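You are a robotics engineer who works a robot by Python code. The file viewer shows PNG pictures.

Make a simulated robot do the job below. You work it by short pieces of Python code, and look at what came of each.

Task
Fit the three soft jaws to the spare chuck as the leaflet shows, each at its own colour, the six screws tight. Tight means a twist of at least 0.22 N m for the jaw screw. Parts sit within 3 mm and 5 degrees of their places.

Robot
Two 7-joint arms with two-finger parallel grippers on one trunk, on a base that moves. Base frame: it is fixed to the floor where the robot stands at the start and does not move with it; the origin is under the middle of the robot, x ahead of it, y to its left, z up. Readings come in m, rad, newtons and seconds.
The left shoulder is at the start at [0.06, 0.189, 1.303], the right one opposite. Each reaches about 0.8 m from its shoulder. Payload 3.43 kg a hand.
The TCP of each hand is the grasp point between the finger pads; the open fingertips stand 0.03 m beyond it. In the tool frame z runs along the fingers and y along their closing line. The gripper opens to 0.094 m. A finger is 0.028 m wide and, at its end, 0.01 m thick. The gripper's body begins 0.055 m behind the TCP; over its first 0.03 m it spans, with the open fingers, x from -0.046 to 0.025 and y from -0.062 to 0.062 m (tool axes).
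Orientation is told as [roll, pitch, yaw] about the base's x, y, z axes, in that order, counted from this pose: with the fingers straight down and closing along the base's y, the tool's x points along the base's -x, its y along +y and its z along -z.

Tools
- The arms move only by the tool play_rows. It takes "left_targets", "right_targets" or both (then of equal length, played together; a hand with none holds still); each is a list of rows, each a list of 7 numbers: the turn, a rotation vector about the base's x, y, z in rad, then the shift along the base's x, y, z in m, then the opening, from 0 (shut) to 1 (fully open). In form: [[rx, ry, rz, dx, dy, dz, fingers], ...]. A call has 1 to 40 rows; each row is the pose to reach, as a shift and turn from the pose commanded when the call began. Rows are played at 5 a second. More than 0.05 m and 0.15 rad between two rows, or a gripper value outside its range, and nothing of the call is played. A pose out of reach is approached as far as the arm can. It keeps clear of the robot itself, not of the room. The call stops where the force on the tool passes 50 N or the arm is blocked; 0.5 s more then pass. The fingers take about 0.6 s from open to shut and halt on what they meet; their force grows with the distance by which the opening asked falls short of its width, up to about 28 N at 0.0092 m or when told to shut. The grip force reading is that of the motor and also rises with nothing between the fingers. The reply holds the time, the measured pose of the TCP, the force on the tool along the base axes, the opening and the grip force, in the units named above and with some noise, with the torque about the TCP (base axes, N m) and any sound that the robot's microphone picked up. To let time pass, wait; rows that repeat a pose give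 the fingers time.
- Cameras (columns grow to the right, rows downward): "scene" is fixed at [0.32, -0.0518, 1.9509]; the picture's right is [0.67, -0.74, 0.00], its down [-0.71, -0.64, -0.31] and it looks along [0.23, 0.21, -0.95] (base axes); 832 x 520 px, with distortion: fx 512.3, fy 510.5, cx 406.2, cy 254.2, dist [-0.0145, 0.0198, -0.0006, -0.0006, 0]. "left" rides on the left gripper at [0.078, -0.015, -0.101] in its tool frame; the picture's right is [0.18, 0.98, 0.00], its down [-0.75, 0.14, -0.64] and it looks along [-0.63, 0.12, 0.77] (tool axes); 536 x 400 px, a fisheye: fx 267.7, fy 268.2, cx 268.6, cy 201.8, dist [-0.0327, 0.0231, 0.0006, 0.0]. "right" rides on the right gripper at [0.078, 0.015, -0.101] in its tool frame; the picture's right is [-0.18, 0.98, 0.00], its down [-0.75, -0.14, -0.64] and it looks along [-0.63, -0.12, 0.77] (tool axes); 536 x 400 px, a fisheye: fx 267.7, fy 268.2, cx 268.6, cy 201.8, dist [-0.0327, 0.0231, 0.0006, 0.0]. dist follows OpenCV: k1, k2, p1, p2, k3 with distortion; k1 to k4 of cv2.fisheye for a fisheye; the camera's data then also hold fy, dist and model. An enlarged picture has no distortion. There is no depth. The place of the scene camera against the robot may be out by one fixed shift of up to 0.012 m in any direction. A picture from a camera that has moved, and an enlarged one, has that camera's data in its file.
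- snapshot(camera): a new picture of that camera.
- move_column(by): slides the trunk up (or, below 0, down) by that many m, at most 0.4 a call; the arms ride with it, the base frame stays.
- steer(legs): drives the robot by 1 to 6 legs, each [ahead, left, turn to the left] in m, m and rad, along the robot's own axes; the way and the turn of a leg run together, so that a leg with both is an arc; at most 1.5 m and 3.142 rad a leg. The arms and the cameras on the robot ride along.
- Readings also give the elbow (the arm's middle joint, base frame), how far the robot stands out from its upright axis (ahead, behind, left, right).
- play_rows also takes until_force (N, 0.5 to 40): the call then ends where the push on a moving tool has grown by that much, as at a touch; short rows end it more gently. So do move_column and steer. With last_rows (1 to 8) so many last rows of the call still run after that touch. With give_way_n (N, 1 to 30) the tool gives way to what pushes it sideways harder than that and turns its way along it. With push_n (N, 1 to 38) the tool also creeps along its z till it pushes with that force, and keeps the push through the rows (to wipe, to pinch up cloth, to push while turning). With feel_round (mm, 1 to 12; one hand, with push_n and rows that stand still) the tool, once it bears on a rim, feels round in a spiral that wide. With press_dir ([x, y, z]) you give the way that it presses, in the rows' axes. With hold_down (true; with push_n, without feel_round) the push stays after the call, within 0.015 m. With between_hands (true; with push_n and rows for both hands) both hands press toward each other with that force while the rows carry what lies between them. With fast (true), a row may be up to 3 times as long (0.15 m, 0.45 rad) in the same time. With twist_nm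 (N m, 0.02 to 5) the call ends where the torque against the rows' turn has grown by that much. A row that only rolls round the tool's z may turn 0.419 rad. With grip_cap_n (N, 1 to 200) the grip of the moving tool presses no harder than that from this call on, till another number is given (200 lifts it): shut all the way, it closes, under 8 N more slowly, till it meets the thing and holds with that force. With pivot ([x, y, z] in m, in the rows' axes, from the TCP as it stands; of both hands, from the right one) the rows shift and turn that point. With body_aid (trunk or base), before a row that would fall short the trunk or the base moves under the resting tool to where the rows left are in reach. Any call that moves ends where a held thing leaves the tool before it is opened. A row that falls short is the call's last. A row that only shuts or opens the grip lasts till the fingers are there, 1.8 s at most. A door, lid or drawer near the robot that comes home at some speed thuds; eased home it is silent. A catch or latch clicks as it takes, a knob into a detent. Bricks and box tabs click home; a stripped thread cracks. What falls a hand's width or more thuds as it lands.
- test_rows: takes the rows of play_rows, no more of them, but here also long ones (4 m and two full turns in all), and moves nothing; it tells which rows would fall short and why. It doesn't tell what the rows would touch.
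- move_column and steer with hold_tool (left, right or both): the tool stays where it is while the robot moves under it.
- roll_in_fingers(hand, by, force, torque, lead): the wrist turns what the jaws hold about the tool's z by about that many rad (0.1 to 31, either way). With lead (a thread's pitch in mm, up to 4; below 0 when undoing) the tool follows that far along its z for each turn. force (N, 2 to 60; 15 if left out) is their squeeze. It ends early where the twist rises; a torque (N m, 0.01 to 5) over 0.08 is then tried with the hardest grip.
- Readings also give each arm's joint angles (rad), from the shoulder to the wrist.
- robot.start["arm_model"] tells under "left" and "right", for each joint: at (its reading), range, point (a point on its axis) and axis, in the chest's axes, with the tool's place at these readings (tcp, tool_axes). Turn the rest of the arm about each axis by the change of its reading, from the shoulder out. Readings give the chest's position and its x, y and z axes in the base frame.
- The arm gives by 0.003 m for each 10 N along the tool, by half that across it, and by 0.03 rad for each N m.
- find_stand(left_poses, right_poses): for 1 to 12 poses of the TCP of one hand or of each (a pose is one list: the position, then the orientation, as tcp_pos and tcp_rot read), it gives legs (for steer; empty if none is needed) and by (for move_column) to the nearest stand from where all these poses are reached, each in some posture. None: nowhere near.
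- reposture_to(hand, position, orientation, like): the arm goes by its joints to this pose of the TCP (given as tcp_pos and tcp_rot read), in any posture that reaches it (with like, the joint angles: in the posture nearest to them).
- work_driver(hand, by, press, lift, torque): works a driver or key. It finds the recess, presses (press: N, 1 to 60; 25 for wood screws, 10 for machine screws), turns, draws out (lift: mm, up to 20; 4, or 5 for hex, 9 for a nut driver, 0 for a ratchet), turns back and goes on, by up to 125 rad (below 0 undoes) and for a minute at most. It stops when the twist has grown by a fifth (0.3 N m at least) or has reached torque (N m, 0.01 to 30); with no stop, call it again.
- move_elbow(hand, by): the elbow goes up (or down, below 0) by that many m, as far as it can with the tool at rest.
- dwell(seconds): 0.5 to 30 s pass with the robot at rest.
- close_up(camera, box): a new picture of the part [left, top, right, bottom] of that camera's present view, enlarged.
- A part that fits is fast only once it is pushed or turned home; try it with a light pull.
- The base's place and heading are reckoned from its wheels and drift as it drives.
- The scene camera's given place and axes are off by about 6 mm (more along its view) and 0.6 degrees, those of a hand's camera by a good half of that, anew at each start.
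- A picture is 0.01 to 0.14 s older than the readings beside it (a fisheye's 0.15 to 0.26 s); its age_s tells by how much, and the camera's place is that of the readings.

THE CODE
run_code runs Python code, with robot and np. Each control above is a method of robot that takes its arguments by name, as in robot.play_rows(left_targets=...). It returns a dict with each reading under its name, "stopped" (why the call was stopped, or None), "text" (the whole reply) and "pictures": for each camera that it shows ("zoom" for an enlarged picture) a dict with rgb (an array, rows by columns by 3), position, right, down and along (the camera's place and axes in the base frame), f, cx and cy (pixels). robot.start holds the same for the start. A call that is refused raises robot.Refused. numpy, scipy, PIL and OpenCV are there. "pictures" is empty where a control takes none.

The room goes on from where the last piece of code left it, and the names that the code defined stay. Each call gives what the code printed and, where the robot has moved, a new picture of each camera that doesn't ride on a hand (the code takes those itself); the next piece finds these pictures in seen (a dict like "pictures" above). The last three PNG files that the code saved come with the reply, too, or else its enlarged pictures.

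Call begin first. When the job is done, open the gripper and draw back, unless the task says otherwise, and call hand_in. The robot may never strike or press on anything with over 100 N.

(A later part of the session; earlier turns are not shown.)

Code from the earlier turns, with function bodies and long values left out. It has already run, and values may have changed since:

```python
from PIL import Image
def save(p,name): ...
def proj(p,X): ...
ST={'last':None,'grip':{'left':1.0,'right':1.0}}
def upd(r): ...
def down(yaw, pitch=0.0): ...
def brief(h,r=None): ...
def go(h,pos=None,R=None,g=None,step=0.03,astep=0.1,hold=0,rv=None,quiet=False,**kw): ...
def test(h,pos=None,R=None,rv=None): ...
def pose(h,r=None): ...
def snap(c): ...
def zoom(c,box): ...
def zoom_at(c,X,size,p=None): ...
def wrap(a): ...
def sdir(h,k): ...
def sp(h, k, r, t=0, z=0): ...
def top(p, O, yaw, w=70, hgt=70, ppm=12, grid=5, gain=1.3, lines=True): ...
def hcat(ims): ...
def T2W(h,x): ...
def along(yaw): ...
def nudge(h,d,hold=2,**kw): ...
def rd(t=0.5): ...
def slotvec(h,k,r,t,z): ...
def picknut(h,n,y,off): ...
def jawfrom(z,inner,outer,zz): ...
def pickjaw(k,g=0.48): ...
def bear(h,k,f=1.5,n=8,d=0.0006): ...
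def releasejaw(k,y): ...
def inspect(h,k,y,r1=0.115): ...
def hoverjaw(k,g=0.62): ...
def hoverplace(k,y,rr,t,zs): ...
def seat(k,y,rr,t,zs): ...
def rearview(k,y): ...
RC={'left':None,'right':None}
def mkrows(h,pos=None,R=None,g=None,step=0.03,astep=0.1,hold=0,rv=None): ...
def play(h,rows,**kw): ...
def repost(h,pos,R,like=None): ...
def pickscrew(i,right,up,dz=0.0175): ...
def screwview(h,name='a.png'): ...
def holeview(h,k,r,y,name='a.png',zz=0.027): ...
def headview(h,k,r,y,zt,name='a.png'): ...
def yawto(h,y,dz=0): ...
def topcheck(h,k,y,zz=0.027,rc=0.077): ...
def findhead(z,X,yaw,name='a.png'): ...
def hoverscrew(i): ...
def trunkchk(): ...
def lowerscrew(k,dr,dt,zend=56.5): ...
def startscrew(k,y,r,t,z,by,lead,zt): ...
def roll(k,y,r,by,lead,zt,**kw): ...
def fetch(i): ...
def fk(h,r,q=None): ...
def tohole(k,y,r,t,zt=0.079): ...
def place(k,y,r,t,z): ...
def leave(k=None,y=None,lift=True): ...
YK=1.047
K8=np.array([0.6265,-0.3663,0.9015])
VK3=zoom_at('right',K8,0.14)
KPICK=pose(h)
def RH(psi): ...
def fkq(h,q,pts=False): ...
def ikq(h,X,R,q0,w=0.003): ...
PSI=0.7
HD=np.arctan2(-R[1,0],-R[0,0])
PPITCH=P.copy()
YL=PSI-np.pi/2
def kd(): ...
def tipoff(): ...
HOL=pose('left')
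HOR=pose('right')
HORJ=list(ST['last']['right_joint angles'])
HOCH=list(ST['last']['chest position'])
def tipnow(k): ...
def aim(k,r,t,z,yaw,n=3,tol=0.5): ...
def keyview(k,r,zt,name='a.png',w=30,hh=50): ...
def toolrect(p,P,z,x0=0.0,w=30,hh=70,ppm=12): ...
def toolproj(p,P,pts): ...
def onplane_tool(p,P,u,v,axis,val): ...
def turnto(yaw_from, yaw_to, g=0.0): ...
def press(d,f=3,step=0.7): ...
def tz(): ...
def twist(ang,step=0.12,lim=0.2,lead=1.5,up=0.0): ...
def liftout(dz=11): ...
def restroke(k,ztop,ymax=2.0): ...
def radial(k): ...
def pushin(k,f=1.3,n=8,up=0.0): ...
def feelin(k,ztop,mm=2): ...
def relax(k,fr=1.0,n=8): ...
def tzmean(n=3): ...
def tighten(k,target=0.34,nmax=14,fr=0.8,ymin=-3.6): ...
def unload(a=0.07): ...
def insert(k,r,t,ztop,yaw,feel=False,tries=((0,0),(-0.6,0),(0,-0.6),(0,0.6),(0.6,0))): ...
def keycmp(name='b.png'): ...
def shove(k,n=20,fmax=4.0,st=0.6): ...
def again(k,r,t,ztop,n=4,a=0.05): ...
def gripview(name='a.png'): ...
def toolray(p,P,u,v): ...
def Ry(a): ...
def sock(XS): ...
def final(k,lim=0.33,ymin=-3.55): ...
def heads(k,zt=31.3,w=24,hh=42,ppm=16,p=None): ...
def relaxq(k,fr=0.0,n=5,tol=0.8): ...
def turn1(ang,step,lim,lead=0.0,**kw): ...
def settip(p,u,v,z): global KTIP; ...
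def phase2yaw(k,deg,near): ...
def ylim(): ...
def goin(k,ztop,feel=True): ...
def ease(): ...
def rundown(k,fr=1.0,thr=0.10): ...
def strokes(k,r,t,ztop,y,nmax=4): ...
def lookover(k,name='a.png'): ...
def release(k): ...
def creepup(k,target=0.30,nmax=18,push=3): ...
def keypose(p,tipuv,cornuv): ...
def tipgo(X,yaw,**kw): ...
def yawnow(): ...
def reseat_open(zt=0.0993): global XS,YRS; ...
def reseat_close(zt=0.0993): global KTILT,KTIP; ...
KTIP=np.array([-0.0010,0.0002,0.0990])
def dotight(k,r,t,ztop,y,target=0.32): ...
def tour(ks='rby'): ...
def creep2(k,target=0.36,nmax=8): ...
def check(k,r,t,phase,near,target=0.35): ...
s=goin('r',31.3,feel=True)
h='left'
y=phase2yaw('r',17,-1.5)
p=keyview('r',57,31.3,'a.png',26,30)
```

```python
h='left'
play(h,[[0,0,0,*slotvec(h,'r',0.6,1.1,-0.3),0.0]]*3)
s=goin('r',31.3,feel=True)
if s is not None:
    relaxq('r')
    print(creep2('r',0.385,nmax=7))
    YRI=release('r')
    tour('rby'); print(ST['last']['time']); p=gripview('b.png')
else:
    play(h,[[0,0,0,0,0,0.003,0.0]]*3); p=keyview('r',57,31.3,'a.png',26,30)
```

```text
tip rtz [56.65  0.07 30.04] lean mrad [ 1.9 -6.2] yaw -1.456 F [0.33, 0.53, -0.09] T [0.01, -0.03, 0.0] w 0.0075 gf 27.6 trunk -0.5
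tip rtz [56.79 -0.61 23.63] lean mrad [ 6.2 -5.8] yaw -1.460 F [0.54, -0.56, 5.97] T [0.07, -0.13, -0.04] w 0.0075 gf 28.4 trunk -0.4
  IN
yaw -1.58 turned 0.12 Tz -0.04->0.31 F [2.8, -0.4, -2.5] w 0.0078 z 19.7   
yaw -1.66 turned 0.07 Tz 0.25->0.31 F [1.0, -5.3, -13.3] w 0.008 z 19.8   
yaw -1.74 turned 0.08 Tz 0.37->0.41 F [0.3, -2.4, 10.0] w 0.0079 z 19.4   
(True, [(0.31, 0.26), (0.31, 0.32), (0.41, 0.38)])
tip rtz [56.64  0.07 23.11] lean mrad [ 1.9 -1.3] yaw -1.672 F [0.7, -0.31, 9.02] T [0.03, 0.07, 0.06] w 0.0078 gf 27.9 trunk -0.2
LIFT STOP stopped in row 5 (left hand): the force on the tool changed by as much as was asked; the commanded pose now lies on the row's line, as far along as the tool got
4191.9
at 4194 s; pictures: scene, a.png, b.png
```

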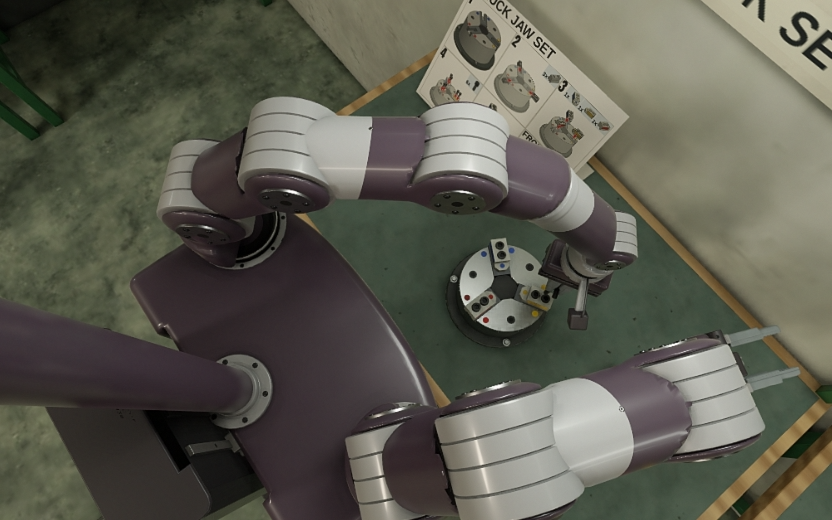

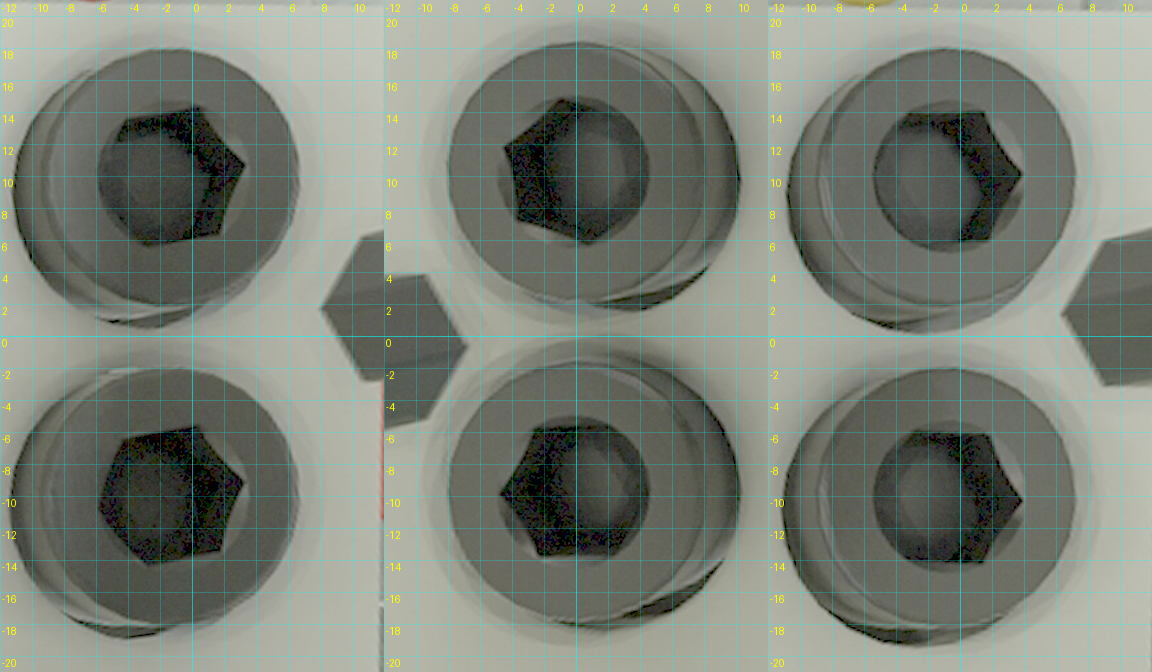

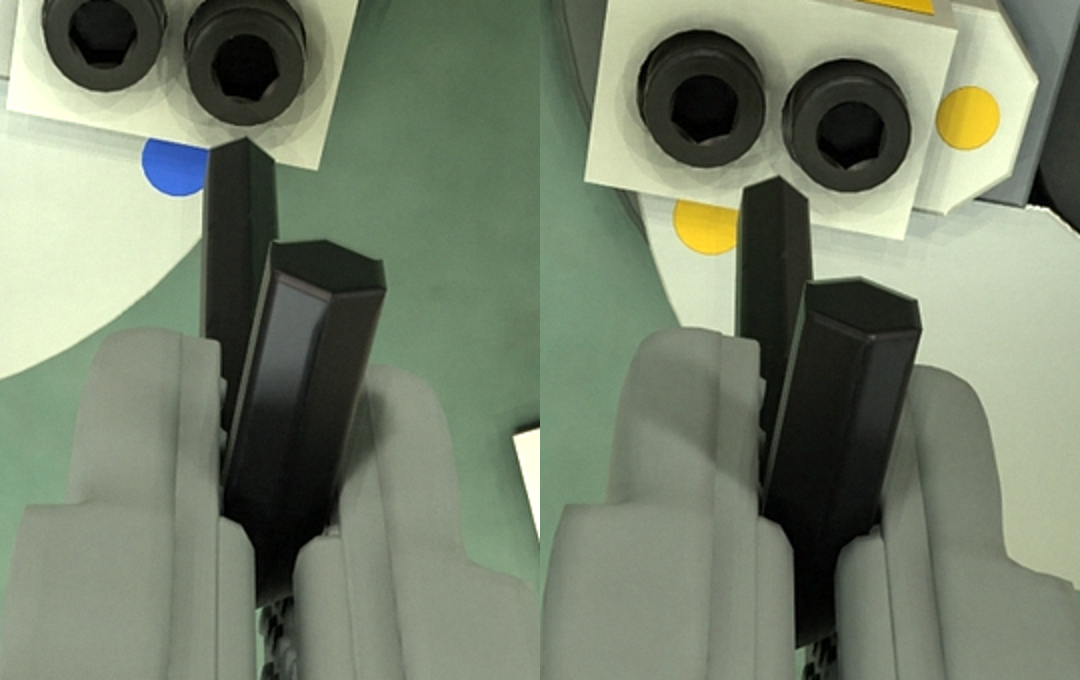

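```python
h='left'
settip(p,779,175,98.0); KTIP[0]-=0.0005
y0=yawnow()
X=T2W('left',KTIP); X[2]=sp('left','y',0,0,0.075)[2]; tipgo(X,y0,step=0.01)
tipgo(sp('left','r',0.077,0,0.075),y0,step=0.02)
y=phase2yaw('r',11,-1.5); print(y)
turnto(yawnow(),y)
aim('r',76.6,0.3,34.0,y)
p=keyview('r',77,31.0,'a.png',26,30)
```

```text
KTIP [-3.651  -0.2935 98.    ]
-1.5695134213749022
tip rtz [76.36 -0.1  33.69] lean mrad [ 2.5 -7. ] yaw -1.568 F [-0.09, -0.08, -0.17] T [0.0, -0.03, -0.02] w 0.0078 gf 28.0 trunk 1.0
at 4211 s; pictures: scene, a.png
```

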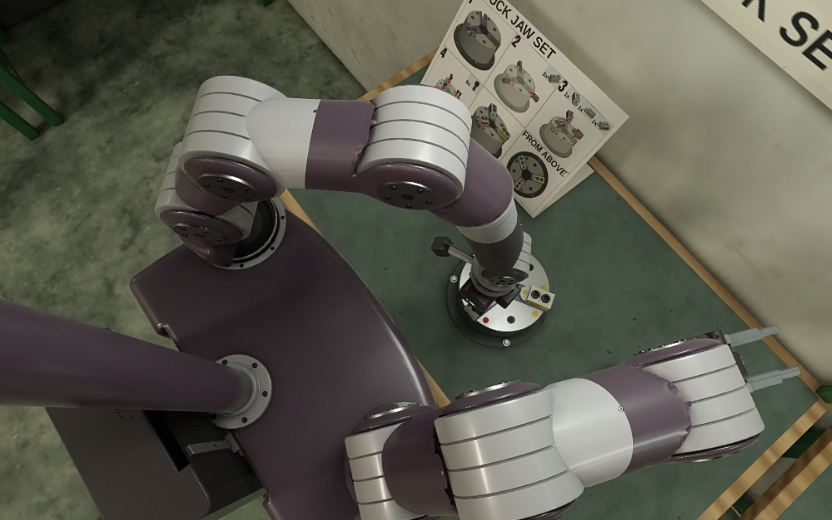

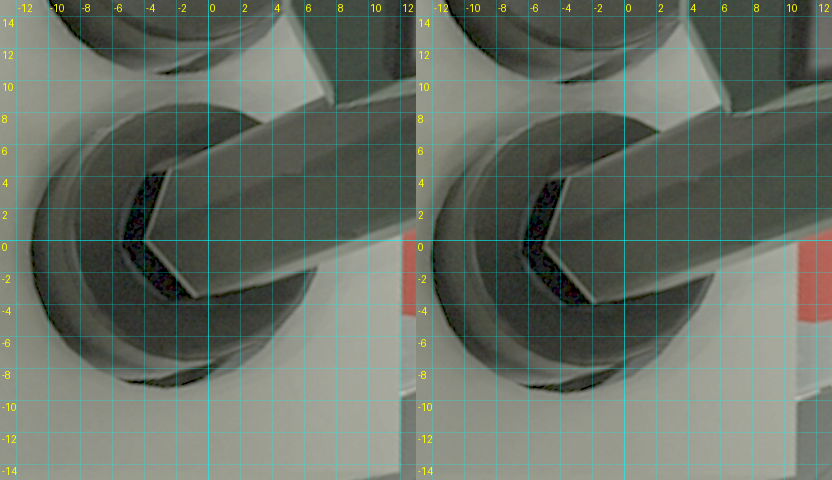

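```python
h='left'
s=goin('r',31.0,feel=True)
if s is not None:
    relaxq('r'); y0=yawnow(); hist=[]
    for st in (0.12,0.07,0.05):
        r=turn1(st,0.04,1.0,push_n=3); t1=tz(); rd(0.5); t=tzmean(2); hist.append((round(np.degrees(y0-yawnow())),t1,round(t,2)))
        if t>=0.33: break
        Fr,Ft=radial('r')
        if np.hypot(Fr,Ft)>2.5: relaxq('r',0.0,n=2)
    print(hist)
    YRO=release('r')
    p=lookover('r'); print(ST['last']['time'])
else:
    play(h,[[0,0,0,0,0,0.003,0.0]]*3); p=keyview('r',77,31.3,'a.png',26,30)
```

```text
tip rtz [77.45 -0.42 23.39] lean mrad [ 4.6 -7.9] yaw -1.571 F [1.09, -1.42, 1.78] T [-0.01, -0.02, 0.02] w 0.0078 gf 27.8 trunk 1.0
  IN
yaw -1.68 turned 0.11 Tz -0.03->0.21 F [0.6, 0.5, 0.4] w 0.0078 z 20.7   
yaw -1.74 turned 0.06 Tz 0.16->0.25 F [2.2, -2.0, -0.7] w 0.0079 z 21.1   
yaw -1.80 turned 0.05 Tz 0.26->0.33 F [-0.6, -1.6, 11.4] w 0.0079 z 21.0   
[(7, 0.21, 0.17), (10, 0.25, 0.3), (13, 0.33, 0.29)]
tip rtz [76.82 -0.55 24.15] lean mrad [ 6.7 -5.3] yaw -1.732 F [0.19, -0.55, 0.25] T [-0.01, -0.14, -0.02] w 0.0076 gf 27.6 trunk 0.0
4245.0
at 4247 s; pictures: scene, a.png, b.png
```

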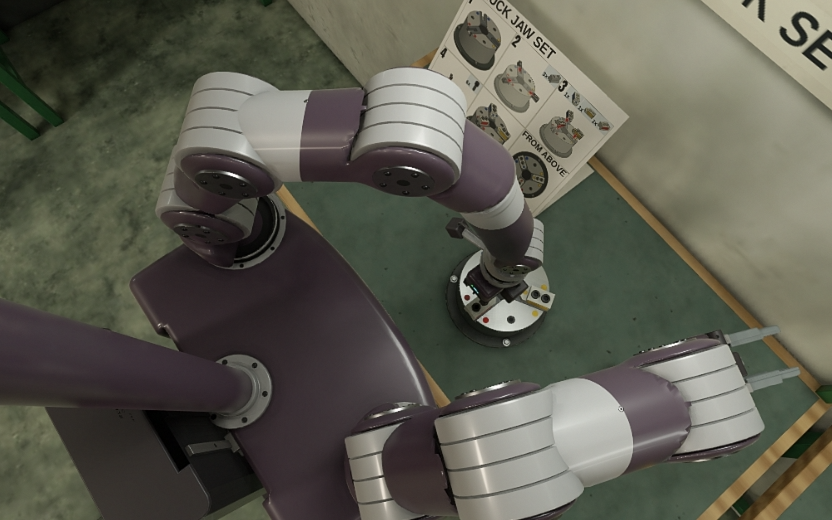

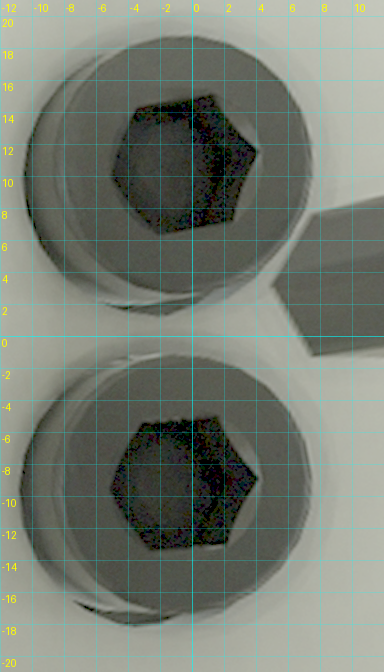

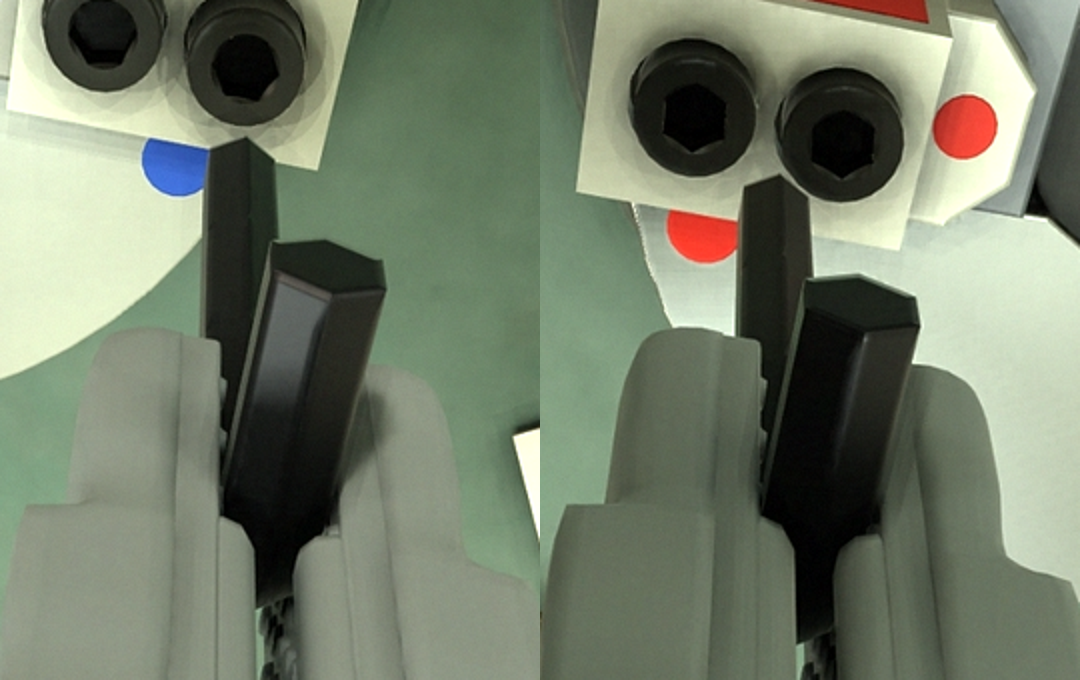

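```python
h='left'
bx=None; raws=[]; ts=[]
p0=snap('left'); uv=proj(p0,sp(h,'r',0.067,0,0.03))[0]; bx=[int(uv[0]-45),int(uv[1]-45),int(uv[0]+45),int(uv[1]+45)]
for i in range(3):
    p=zoom('left',bx); raws.append(p['rgb']); ts.append(ST['last']['time'])
    if i<2: rd(30); rd(30)
print(ts)
g=[np.clip(r.astype(float)*2.5,0,255) for r in raws]
df=np.clip(128+2*(g[2]-g[0]),0,255)
hcat([Image.fromarray(x.astype('uint8')) for x in (g[0],g[2],df)]).save('a.png')
```

```text
[4245.0, 4313.9, 4375.5]
at 4377 s; pictures: scene, a.png
```

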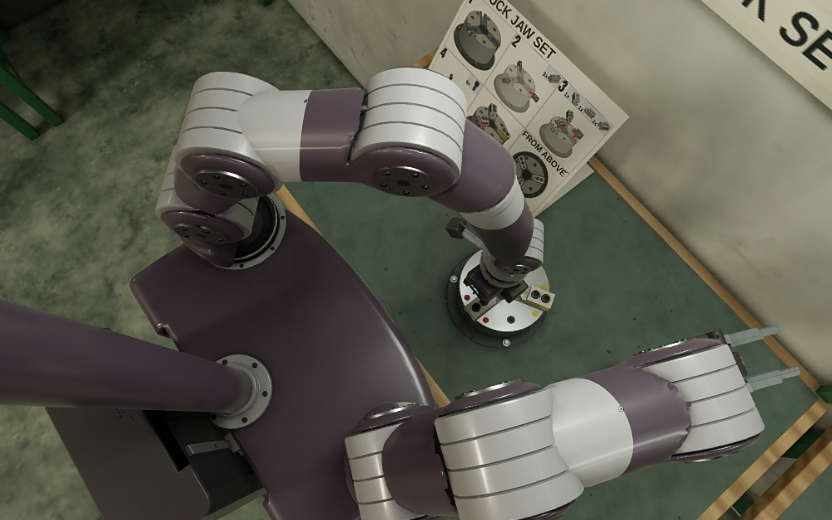

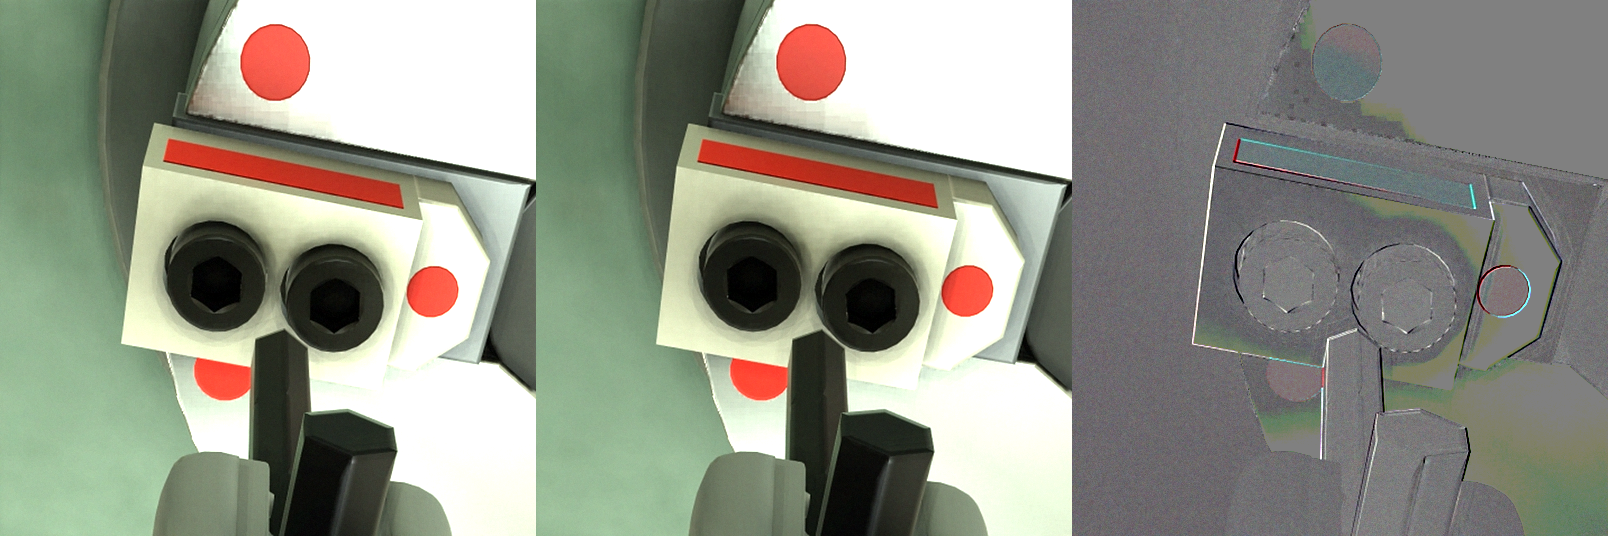

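```python
h='left'
y0=yawnow()
X=T2W('left',KTIP); X[2]=1.10; tipgo(X,y0,step=0.015)
turnto(y0,YL)
go('left',np.array([0.68,0.28,1.21]),down(YL),g=0.0,step=0.025,hold=2); brief('left')
p=gripview('b.png'); PG=p
h='right'
go(h,np.array([0.76,-0.10,1.24]),RH(0.05),g=0.35,step=0.025)
go(h,np.array([0.70,0.03,1.21]),RH(0.45),step=0.025)
go(h,HOR[0]-0.05*along(PSI),RH(PSI),step=0.02,hold=2); brief(h); print(ST['last']['right_joint angles'],HORJ, ST['last']['chest position'],HOCH)
```

```text
left pos [0.6839 0.2807 1.2103] rot [-0.002  0.002 -0.871] F [-0.6, -0.1, -1.1] [0.21, 0.3, 0.05] T [-0.01, 0.0, -0.01] w 0.0076 gf 28.4 stop None
right pos [0.6432 0.1085 1.1587] rot [ 1.059 -1.566 -0.364] F [0.9, 0.6, -0.2] [0.19, 0.22, 0.01] T [0.0, -0.01, -0.02] w 0.0327 gf 0.1 stop None
[-0.538, 0.681, 1.189, 1.503, -0.365, -1.784, -0.077] [-0.611, 0.763, 1.047, 1.443, -0.283, -1.677, -0.03] [0.2634, 0.1026, 1.3887] [0.2623, 0.1029, 1.3882]
at 4400 s; pictures: scene, b.png
```

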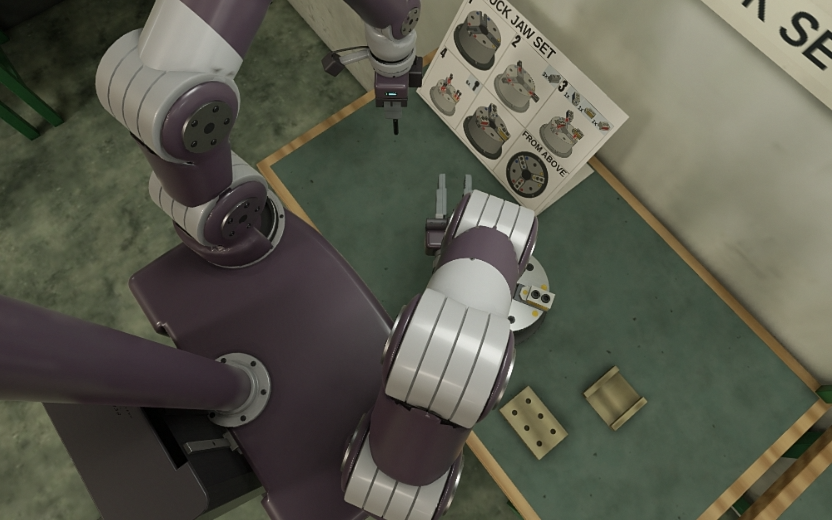

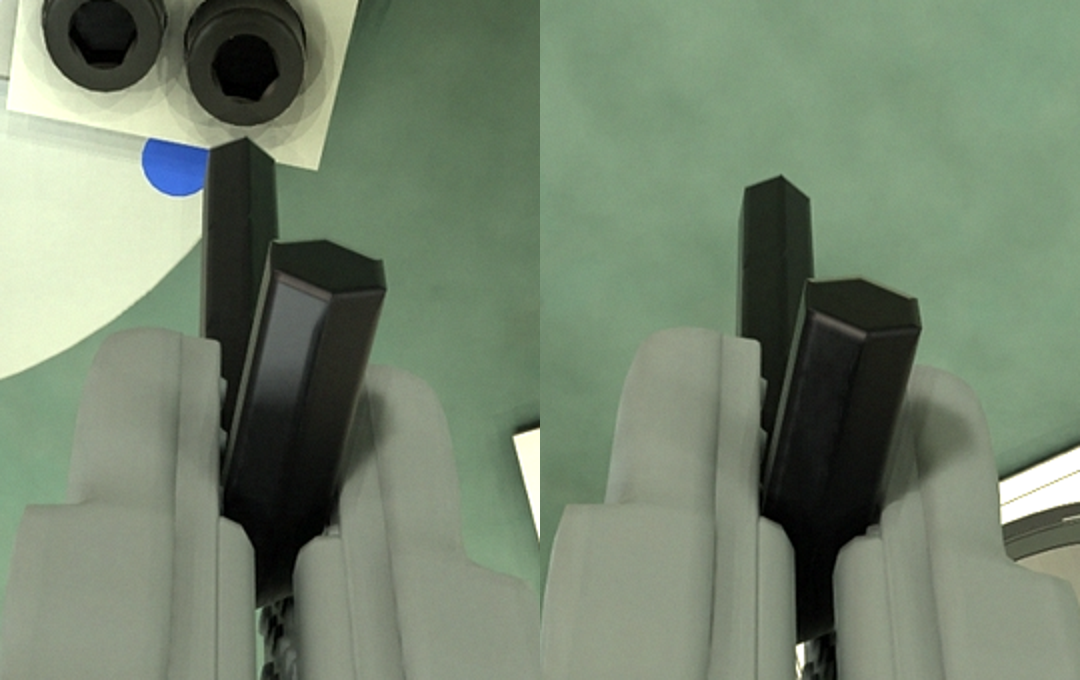

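```python
o=keypose(PG,(781,175),(865,337))
b=o[1]; KTILT=b[1]; KTIP=np.array([b[2][0],b[4],b[2][1]])/1e3; print(KTILT,KTIP)
# where the tip was at the first hand-over (left frame)
XT=HOL[0]+HOL[1]@np.array([0.0002,0.0005,0.1005]); print(XT)
tipgo(XT+0.03*along(PSI),YL,step=0.015,hold=1)
tipgo(XT,YL,step=0.005,hold=3); brief('left'); print((T2W('left',KTIP)-XT)*1e3)
h='right'
go(h,HOR[0],HOR[1],g=0.3,step=0.004,hold=3,until_force=3); brief(h); brief('left')
print((pose(h)[0]-HOR[0])*1e3)
p=zoom_at('right',T2W('right',np.array([0.02,0,0.019])),0.10); save(p,'a.png')
p2=zoom_at('left',T2W('left',np.array([0.0,0,0.06])),0.08); save(p2,'b.png')
```

```text
zt 97.0 tilt -0.015 tip [-4.9 96.9] top [-3.5  2.3] y -0.4
zt 98.0 tilt -0.015 tip [-5.3 97.9] top [-3.9  3.3] y -0.3
zt 99.0 tilt -0.014 tip [-5.7 98.9] top [-4.4  4.3] y -0.2
zt 100.0 tilt -0.013 tip [-6.1 99.9] top [-4.9  5.3] y -0.1
-0.014999999999999986 [-0.0053 -0.0003  0.0979]
[0.6905 0.1506 1.1119]
left pos [0.6921 0.156  1.2088] rot [ 0.005  0.017 -0.87 ] F [-0.6, -0.2, -0.1] [-0.09, 0.1, -0.36] T [-0.02, 0.01, 0.0] w 0.0076 gf 27.8 stop None
[1.1866 0.4432 0.6933]
right pos [0.6809 0.1415 1.156 ] rot [-0.652 -1.566  1.349] F [-0.5, 0.0, -0.3] [0.03, -0.17, 0.07] T [0.0, 0.01, 0.0] w 0.0288 gf 0.1 stop None
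left pos [0.6919 0.1565 1.2089] rot [ 0.005  0.015 -0.87 ] F [0.8, 0.2, -0.2] [-0.09, 0.24, -0.07] T [-0.01, -0.02, 0.02] w 0.0076 gf 27.7 stop None
[ 1.0277 -0.0232 -1.5307]
at 4415 s; pictures: scene, a.png, b.png
```

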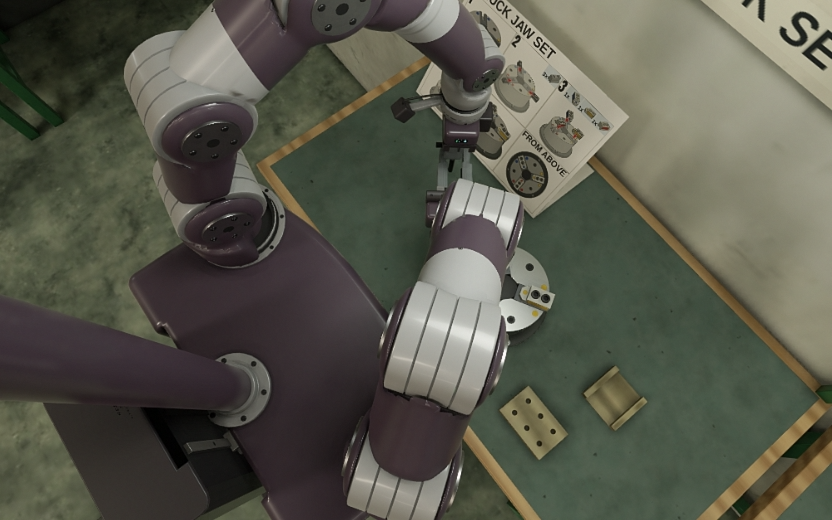

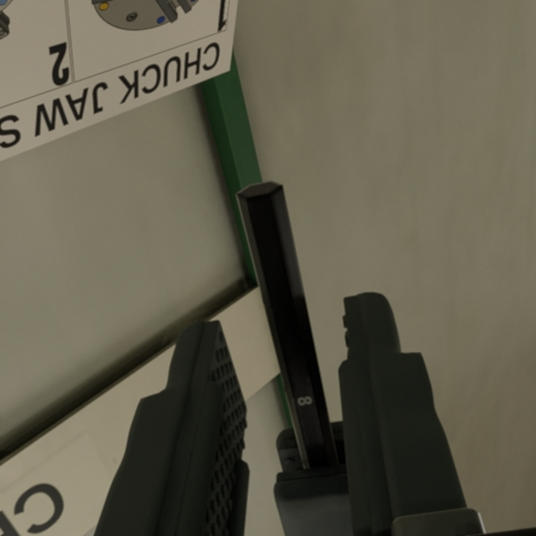

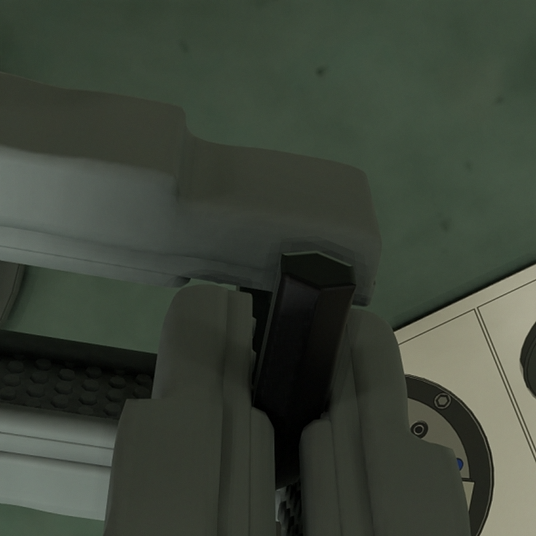

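```python
PR=pose('right')
for nm,uv in (('8',(304,401)),('tip face',(263,196))):
    o_,d_=toolray(p,PR,*uv)
    print(nm,[np.round(o_+d_*(z-o_[2])/d_[2],1) for z in (13,15,17)])
Xk=PR[1].T@(T2W('left',KTIP)-PR[0])*1e3; print('model tip in right tool',Xk)
X0=HOR[1].T@(XT-HOR[0])*1e3; print('at first hand-over',X0)
```

```text
8 [array([-3.1,  2.1, 13. ]), array([-4.5,  1.9, 15. ]), array([-5.9,  1.7, 17. ])]
tip face [array([44.8,  3. , 13. ]), array([44.2,  2.8, 15. ]), array([43.5,  2.6, 17. ])]
model tip in right tool [44.699   0.0857 17.7911]
at first hand-over [47.2553 -0.2741 17.0547]
at 4415 s; pictures: none, as the robot has not moved
```

```python
h='right'
PR=pose(h); nudge(h,PR[1]@np.array([-0.001,0.0018,0])); print(PR[1].T@(pose(h)[0]-PR[0])*1e3)
r=play(h,[[0,0,0,0,0,0,0.0]]*5,grip_cap_n=200); brief(h); brief('left')
if 0.0065<r['right_gripper_width']<0.0095 and r['right_grip_force']>15:
    r=play('left',[[0,0,0,0,0,0,0.25]]*4); brief('left'); brief(h)
    go('left',pose('left')[0]+np.array([0,0,0.045]),down(YL),g=0.25,step=0.006,hold=1,until_force=4); brief('left')
    p=zoom_at('left',T2W('right',np.array([-0.03,0.005,0.019])),0.09); save(p,'a.png')
    p2=zoom_at('right',T2W('right',np.array([0.0,0,0.019])),0.14); save(p2,'b.png'); brief(h)
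```

```text
[-1.3023  1.8714  0.5386]
right pos [0.6803 0.1444 1.1589] rot [-0.34  -1.566  1.039] F [-0.1, 0.5, -0.6] [0.01, 0.07, -0.01] T [-0.02, 0.03, -0.01] w 0.0078 gf 27.7 stop None
left pos [0.6909 0.156  1.2092] rot [ 0.005  0.015 -0.87 ] F [0.0, 0.4, -0.8] [0.41, -0.23, -0.34] T [-0.02, -0.01, -0.01] w 0.0076 gf 28.1 stop None
left pos [0.6908 0.1563 1.2105] rot [ 0.004  0.015 -0.87 ] F [0.1, 0.6, 0.3] [0.17, -0.13, -0.11] T [-0.01, 0.02, -0.01] w 0.0235 gf 0.0 stop None
right pos [0.6804 0.1444 1.1589] rot [-0.434 -1.565  1.133] F [-0.1, 0.8, 0.7] [-0.03, 0.22, 0.0] T [-0.03, 0.0, -0.01] w 0.0078 gf 27.8 stop None
left pos [0.691  0.1557 1.2532] rot [ 0.004 -0.003 -0.87 ] F [0.1, 0.3, -0.7]  T [-0.02, 0.0, 0.0] w 0.0235 gf 0.1 stop None
right pos [0.6804 0.1443 1.1589] rot [-0.426 -1.566  1.124] F [-0.4, -0.6, -0.1]  T [0.01, 0.01, -0.01] w 0.0078 gf 28.2 stop None
at 4429 s; pictures: scene, a.png, b.png
```

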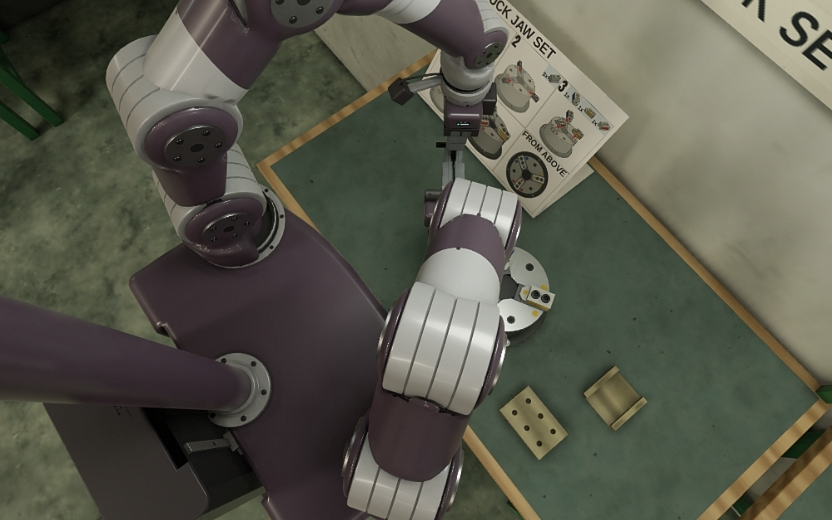

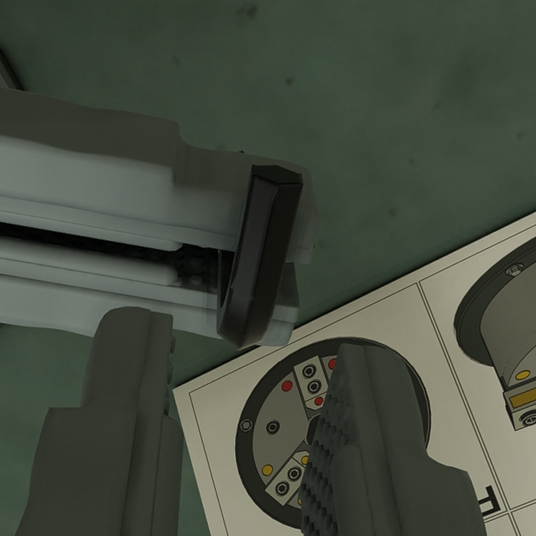

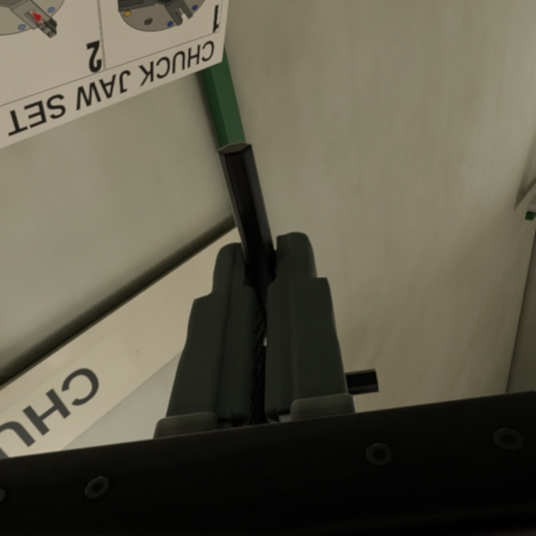

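```python
go('left',np.array([0.66,0.32,1.26]),down(YL),g=0.9,step=0.025); brief('left')
h='right'
go(h,np.array([0.72,0.06,1.21]),RH(0.45),g=0.0,step=0.025)
go(h,np.array([0.76,-0.10,1.24]),RH(0.05),g=0.0,step=0.025)
go(h,PPITCH+0.12*along(HD)+np.array([0,0,0.06]),RH(HD),g=0.0,step=0.025,hold=2); print(ST['last']['right_joint angles'])
print(test(h,PPITCH,down(HD)))
go(h,PPITCH,down(HD),g=0.0,astep=0.07,hold=2); brief(h); print(ST['last']['right_joint angles'],ST['last']['chest position'])
```

```text
left pos [0.662  0.3203 1.2589] rot [-0.009 -0.001 -0.871] F [-1.0, 1.3, -0.1]  T [-0.01, 0.0, 0.0] w 0.0845 gf 0.1 stop None
[0.353, 0.499, 1.004, 1.524, 0.009, -1.454, -0.003]
every row is in reach
right pos [ 0.6125 -0.2961  1.1788] rot [ 0.006  0.001 -0.551] F [0.1, -1.0, -0.9] [-0.39, 0.19, 0.2] T [0.05, 0.02, -0.01] w 0.0078 gf 27.9 stop None
[0.358, 0.449, 0.475, 1.681, 0.012, 0.539, -0.014] [0.2628, 0.1021, 1.3884]
at 4451 s; pictures: scene
```

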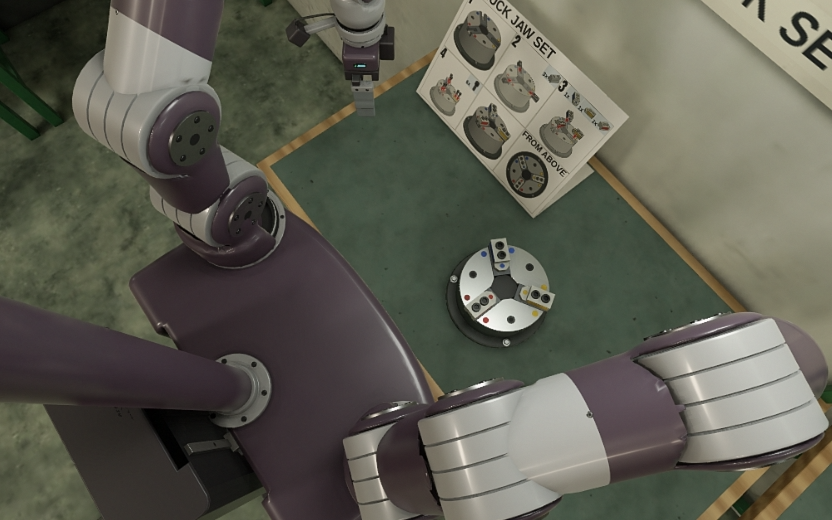

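```python
h='right'
r=upd(robot.move_column(by=-0.095)); RC['left']=None; RC['right']=None
go(h,pose(h)[0],down(YK),g=0.0); brief(h)
go(h,KPICK[0]+np.array([0,0,0.09]),down(YK),g=0.0,step=0.02)
go(h,KPICK[0]+np.array([0,0,0.03]),down(YK),g=0.0,step=0.01,hold=3); brief(h); print((pose(h)[0]-KPICK[0])*1e3,trunkchk())
X=K8+pose(h)[0]-KPICK[0]
p=zoom_at('right',X,0.12); a=top(p,X,YK,70,110,8,10,2.0); b=top(p,K8,YK,70,110,8,10,2.0); hcat([a,b]).save('a.png')
```

```text
right pos [ 0.6108 -0.2961  1.0854] rot [0.001 0.002 1.042] F [0.6, 0.0, -0.6]  T [-0.01, 0.0, 0.0] w 0.0078 gf 28.1 stop None
right pos [ 0.6268 -0.3643  0.9474] rot [0.002 0.004 1.049] F [-1.1, -0.7, -0.4] [-0.32, 0.1, -0.11] T [-0.03, -0.01, -0.02] w 0.0078 gf 28.3 stop None
[-0.5392  0.3439 28.9806] -0.4
at 4467 s; pictures: scene, a.png
```

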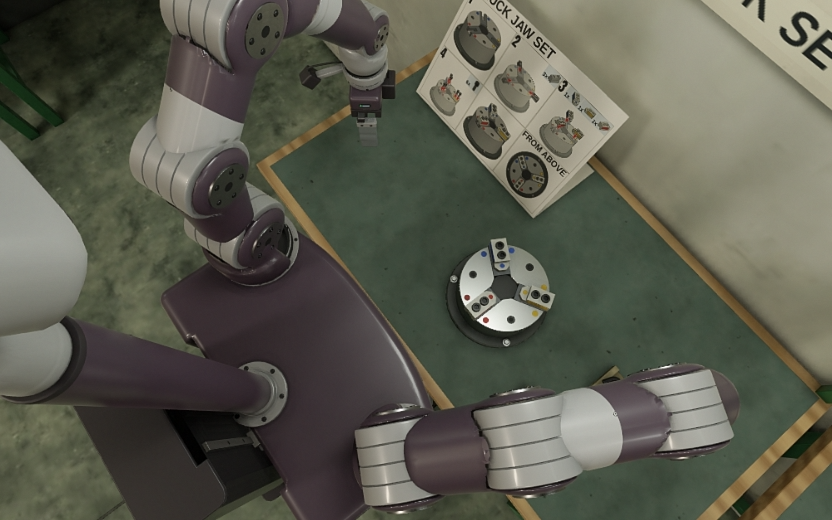

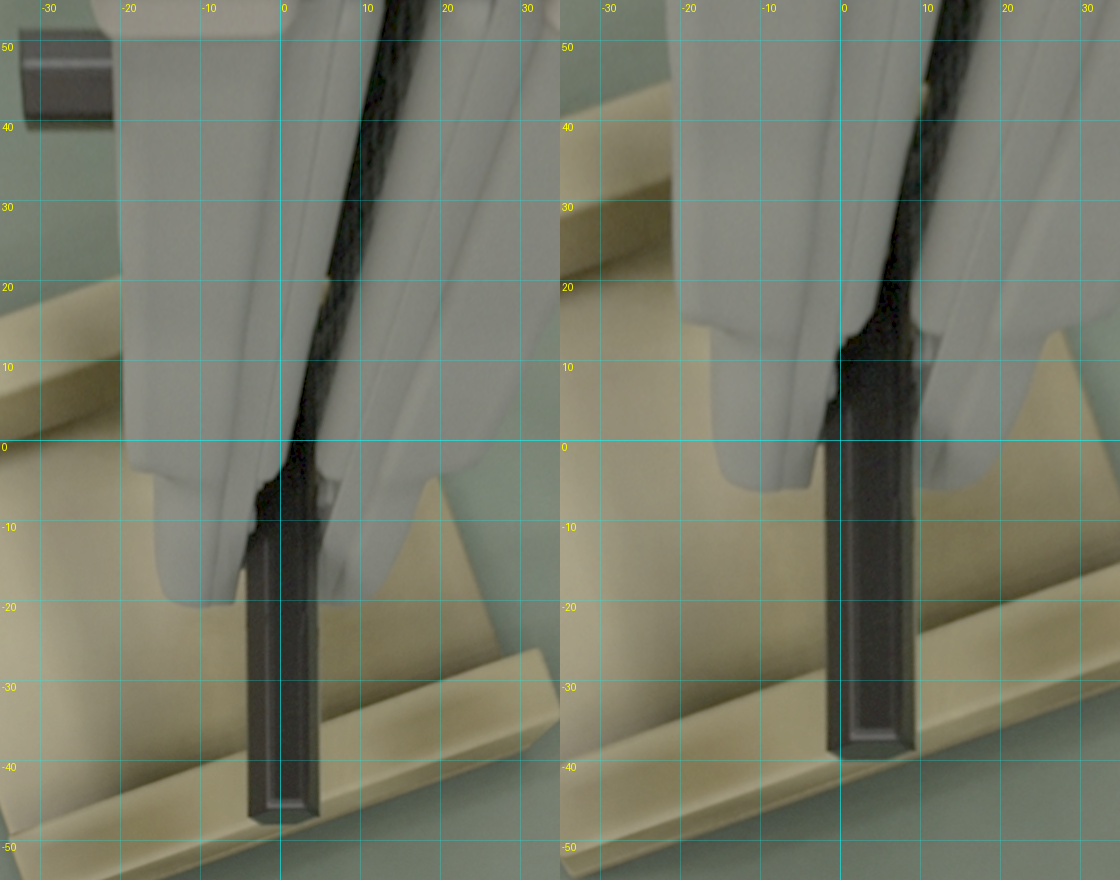

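```python
h='right'
go(h,KPICK[0]+np.array([0,0,0.006]),down(YK),g=0.0,step=0.004,hold=1,until_force=3)
r=go(h,KPICK[0]+np.array([0,0,-0.004]),down(YK),g=0.0,step=0.0007,hold=2,until_force=2); brief(h); print((pose(h)[0]-KPICK[0])*1e3)
if ST['last']['stopped']:
    r=play(h,[[0,0,0,0,0,0,0.24]]*4); brief(h)
    go(h,pose(h)[0]+np.array([0,0,0.057]),down(YK),g=0.24,step=0.005,hold=1)
    r=play(h,[[0,0,0,0,0,0,0.9]]*4); rd(0.5)
    p=zoom_at('right',K8,0.14); hcat([top(VK3,K8,YK,100,120,5,10,2.0),top(p,K8,YK,100,120,5,10,2.0)]).save('a.png')
```

```text
STOPPED stopped in row 14 (right hand): the force on the tool changed by as much as was asked; the commanded pose now lies on the row's line, as far along as the tool got
right pos [ 0.6293 -0.3663  0.9175] rot [0.002 0.004 1.049] F [-0.5, 0.2, 0.8]  T [-0.05, 0.0, -0.02] w 0.0078 gf 28.1 stop stopped in row 14 (right hand): the force on the tool changed by as much as was asked; the commanded pose now lies on the row's line, as far along as the tool got
[ 0.9801 -0.9374  0.2852]
right pos [ 0.628  -0.3664  0.917 ] rot [0.001 0.001 1.039] F [0.5, -0.5, 0.1] [0.02, -0.15, 0.02] T [0.01, -0.03, -0.01] w 0.0228 gf 0.0 stop None
at 4487 s; pictures: scene, a.png
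```

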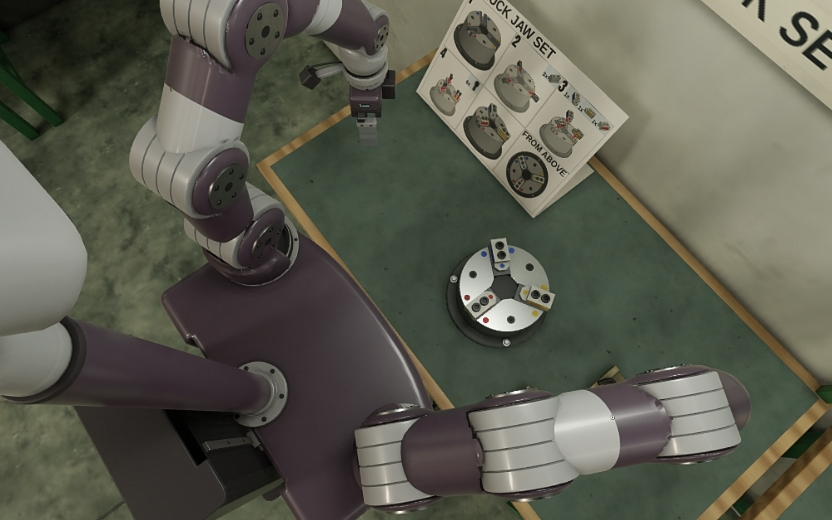

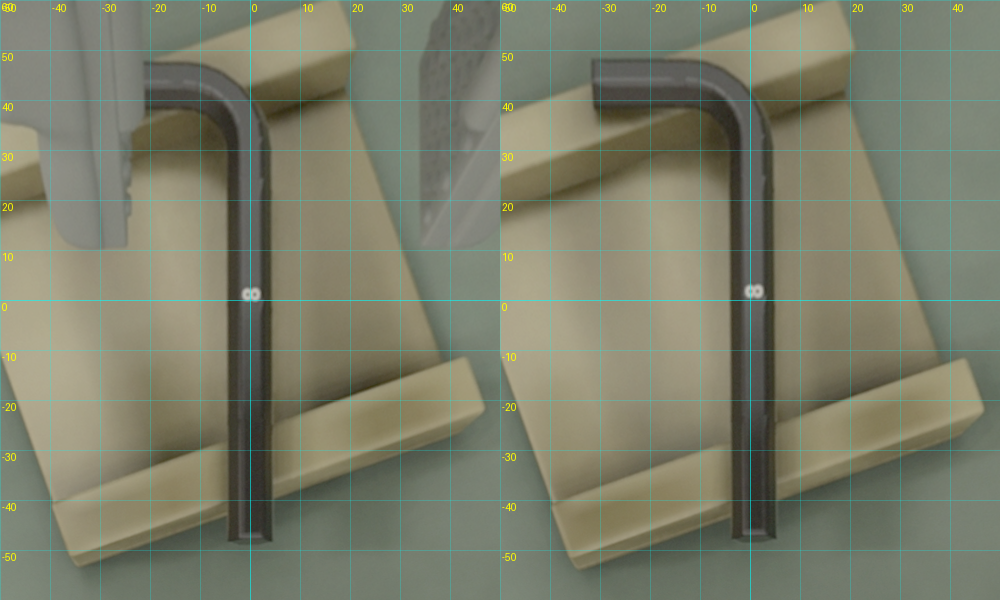

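```python
go('right',np.array([0.60,-0.38,1.12]),down(YK),g=1.0,step=0.02); brief('right')
h='left'
go(h,np.array([0.66,0.05,1.13]),down(-0.7),g=1.0,step=0.025)
ims=[];ims2=[]
for k,y in (('b',-0.71),('r',-1.76),('y',0.33)):
    X=sp(h,k,0.067,0,0.11)+0.03*along(y)
    go(h,X,down(y),g=1.0,step=0.02,hold=3); rd(0.5)
    p=zoom_at('left',sp(h,k,0.062,0,0.027),0.085); yk=wrap(sdir(h,k)+np.pi)
    ims.append(top(p,sp(h,k,0.067,0,0.0315),yk,24,42,16,2,2.8))
    ims2.append(top(p,sp(h,k,0.060,0,0.0265),yk,50,76,8,5,1.6))
hcat(ims).save('a.png'); hcat(ims2).save('b.png'); print(ST['last']['time'],trunkchk())
```

```text
right pos [ 0.6043 -0.3781  1.1185] rot [-0.002  0.001  1.049] F [-0.1, -0.5, -0.1]  T [-0.03, 0.01, 0.01] w 0.0939 gf 0.0 stop None
4512.7 -1.1
at 4514 s; pictures: scene, a.png, b.png
```

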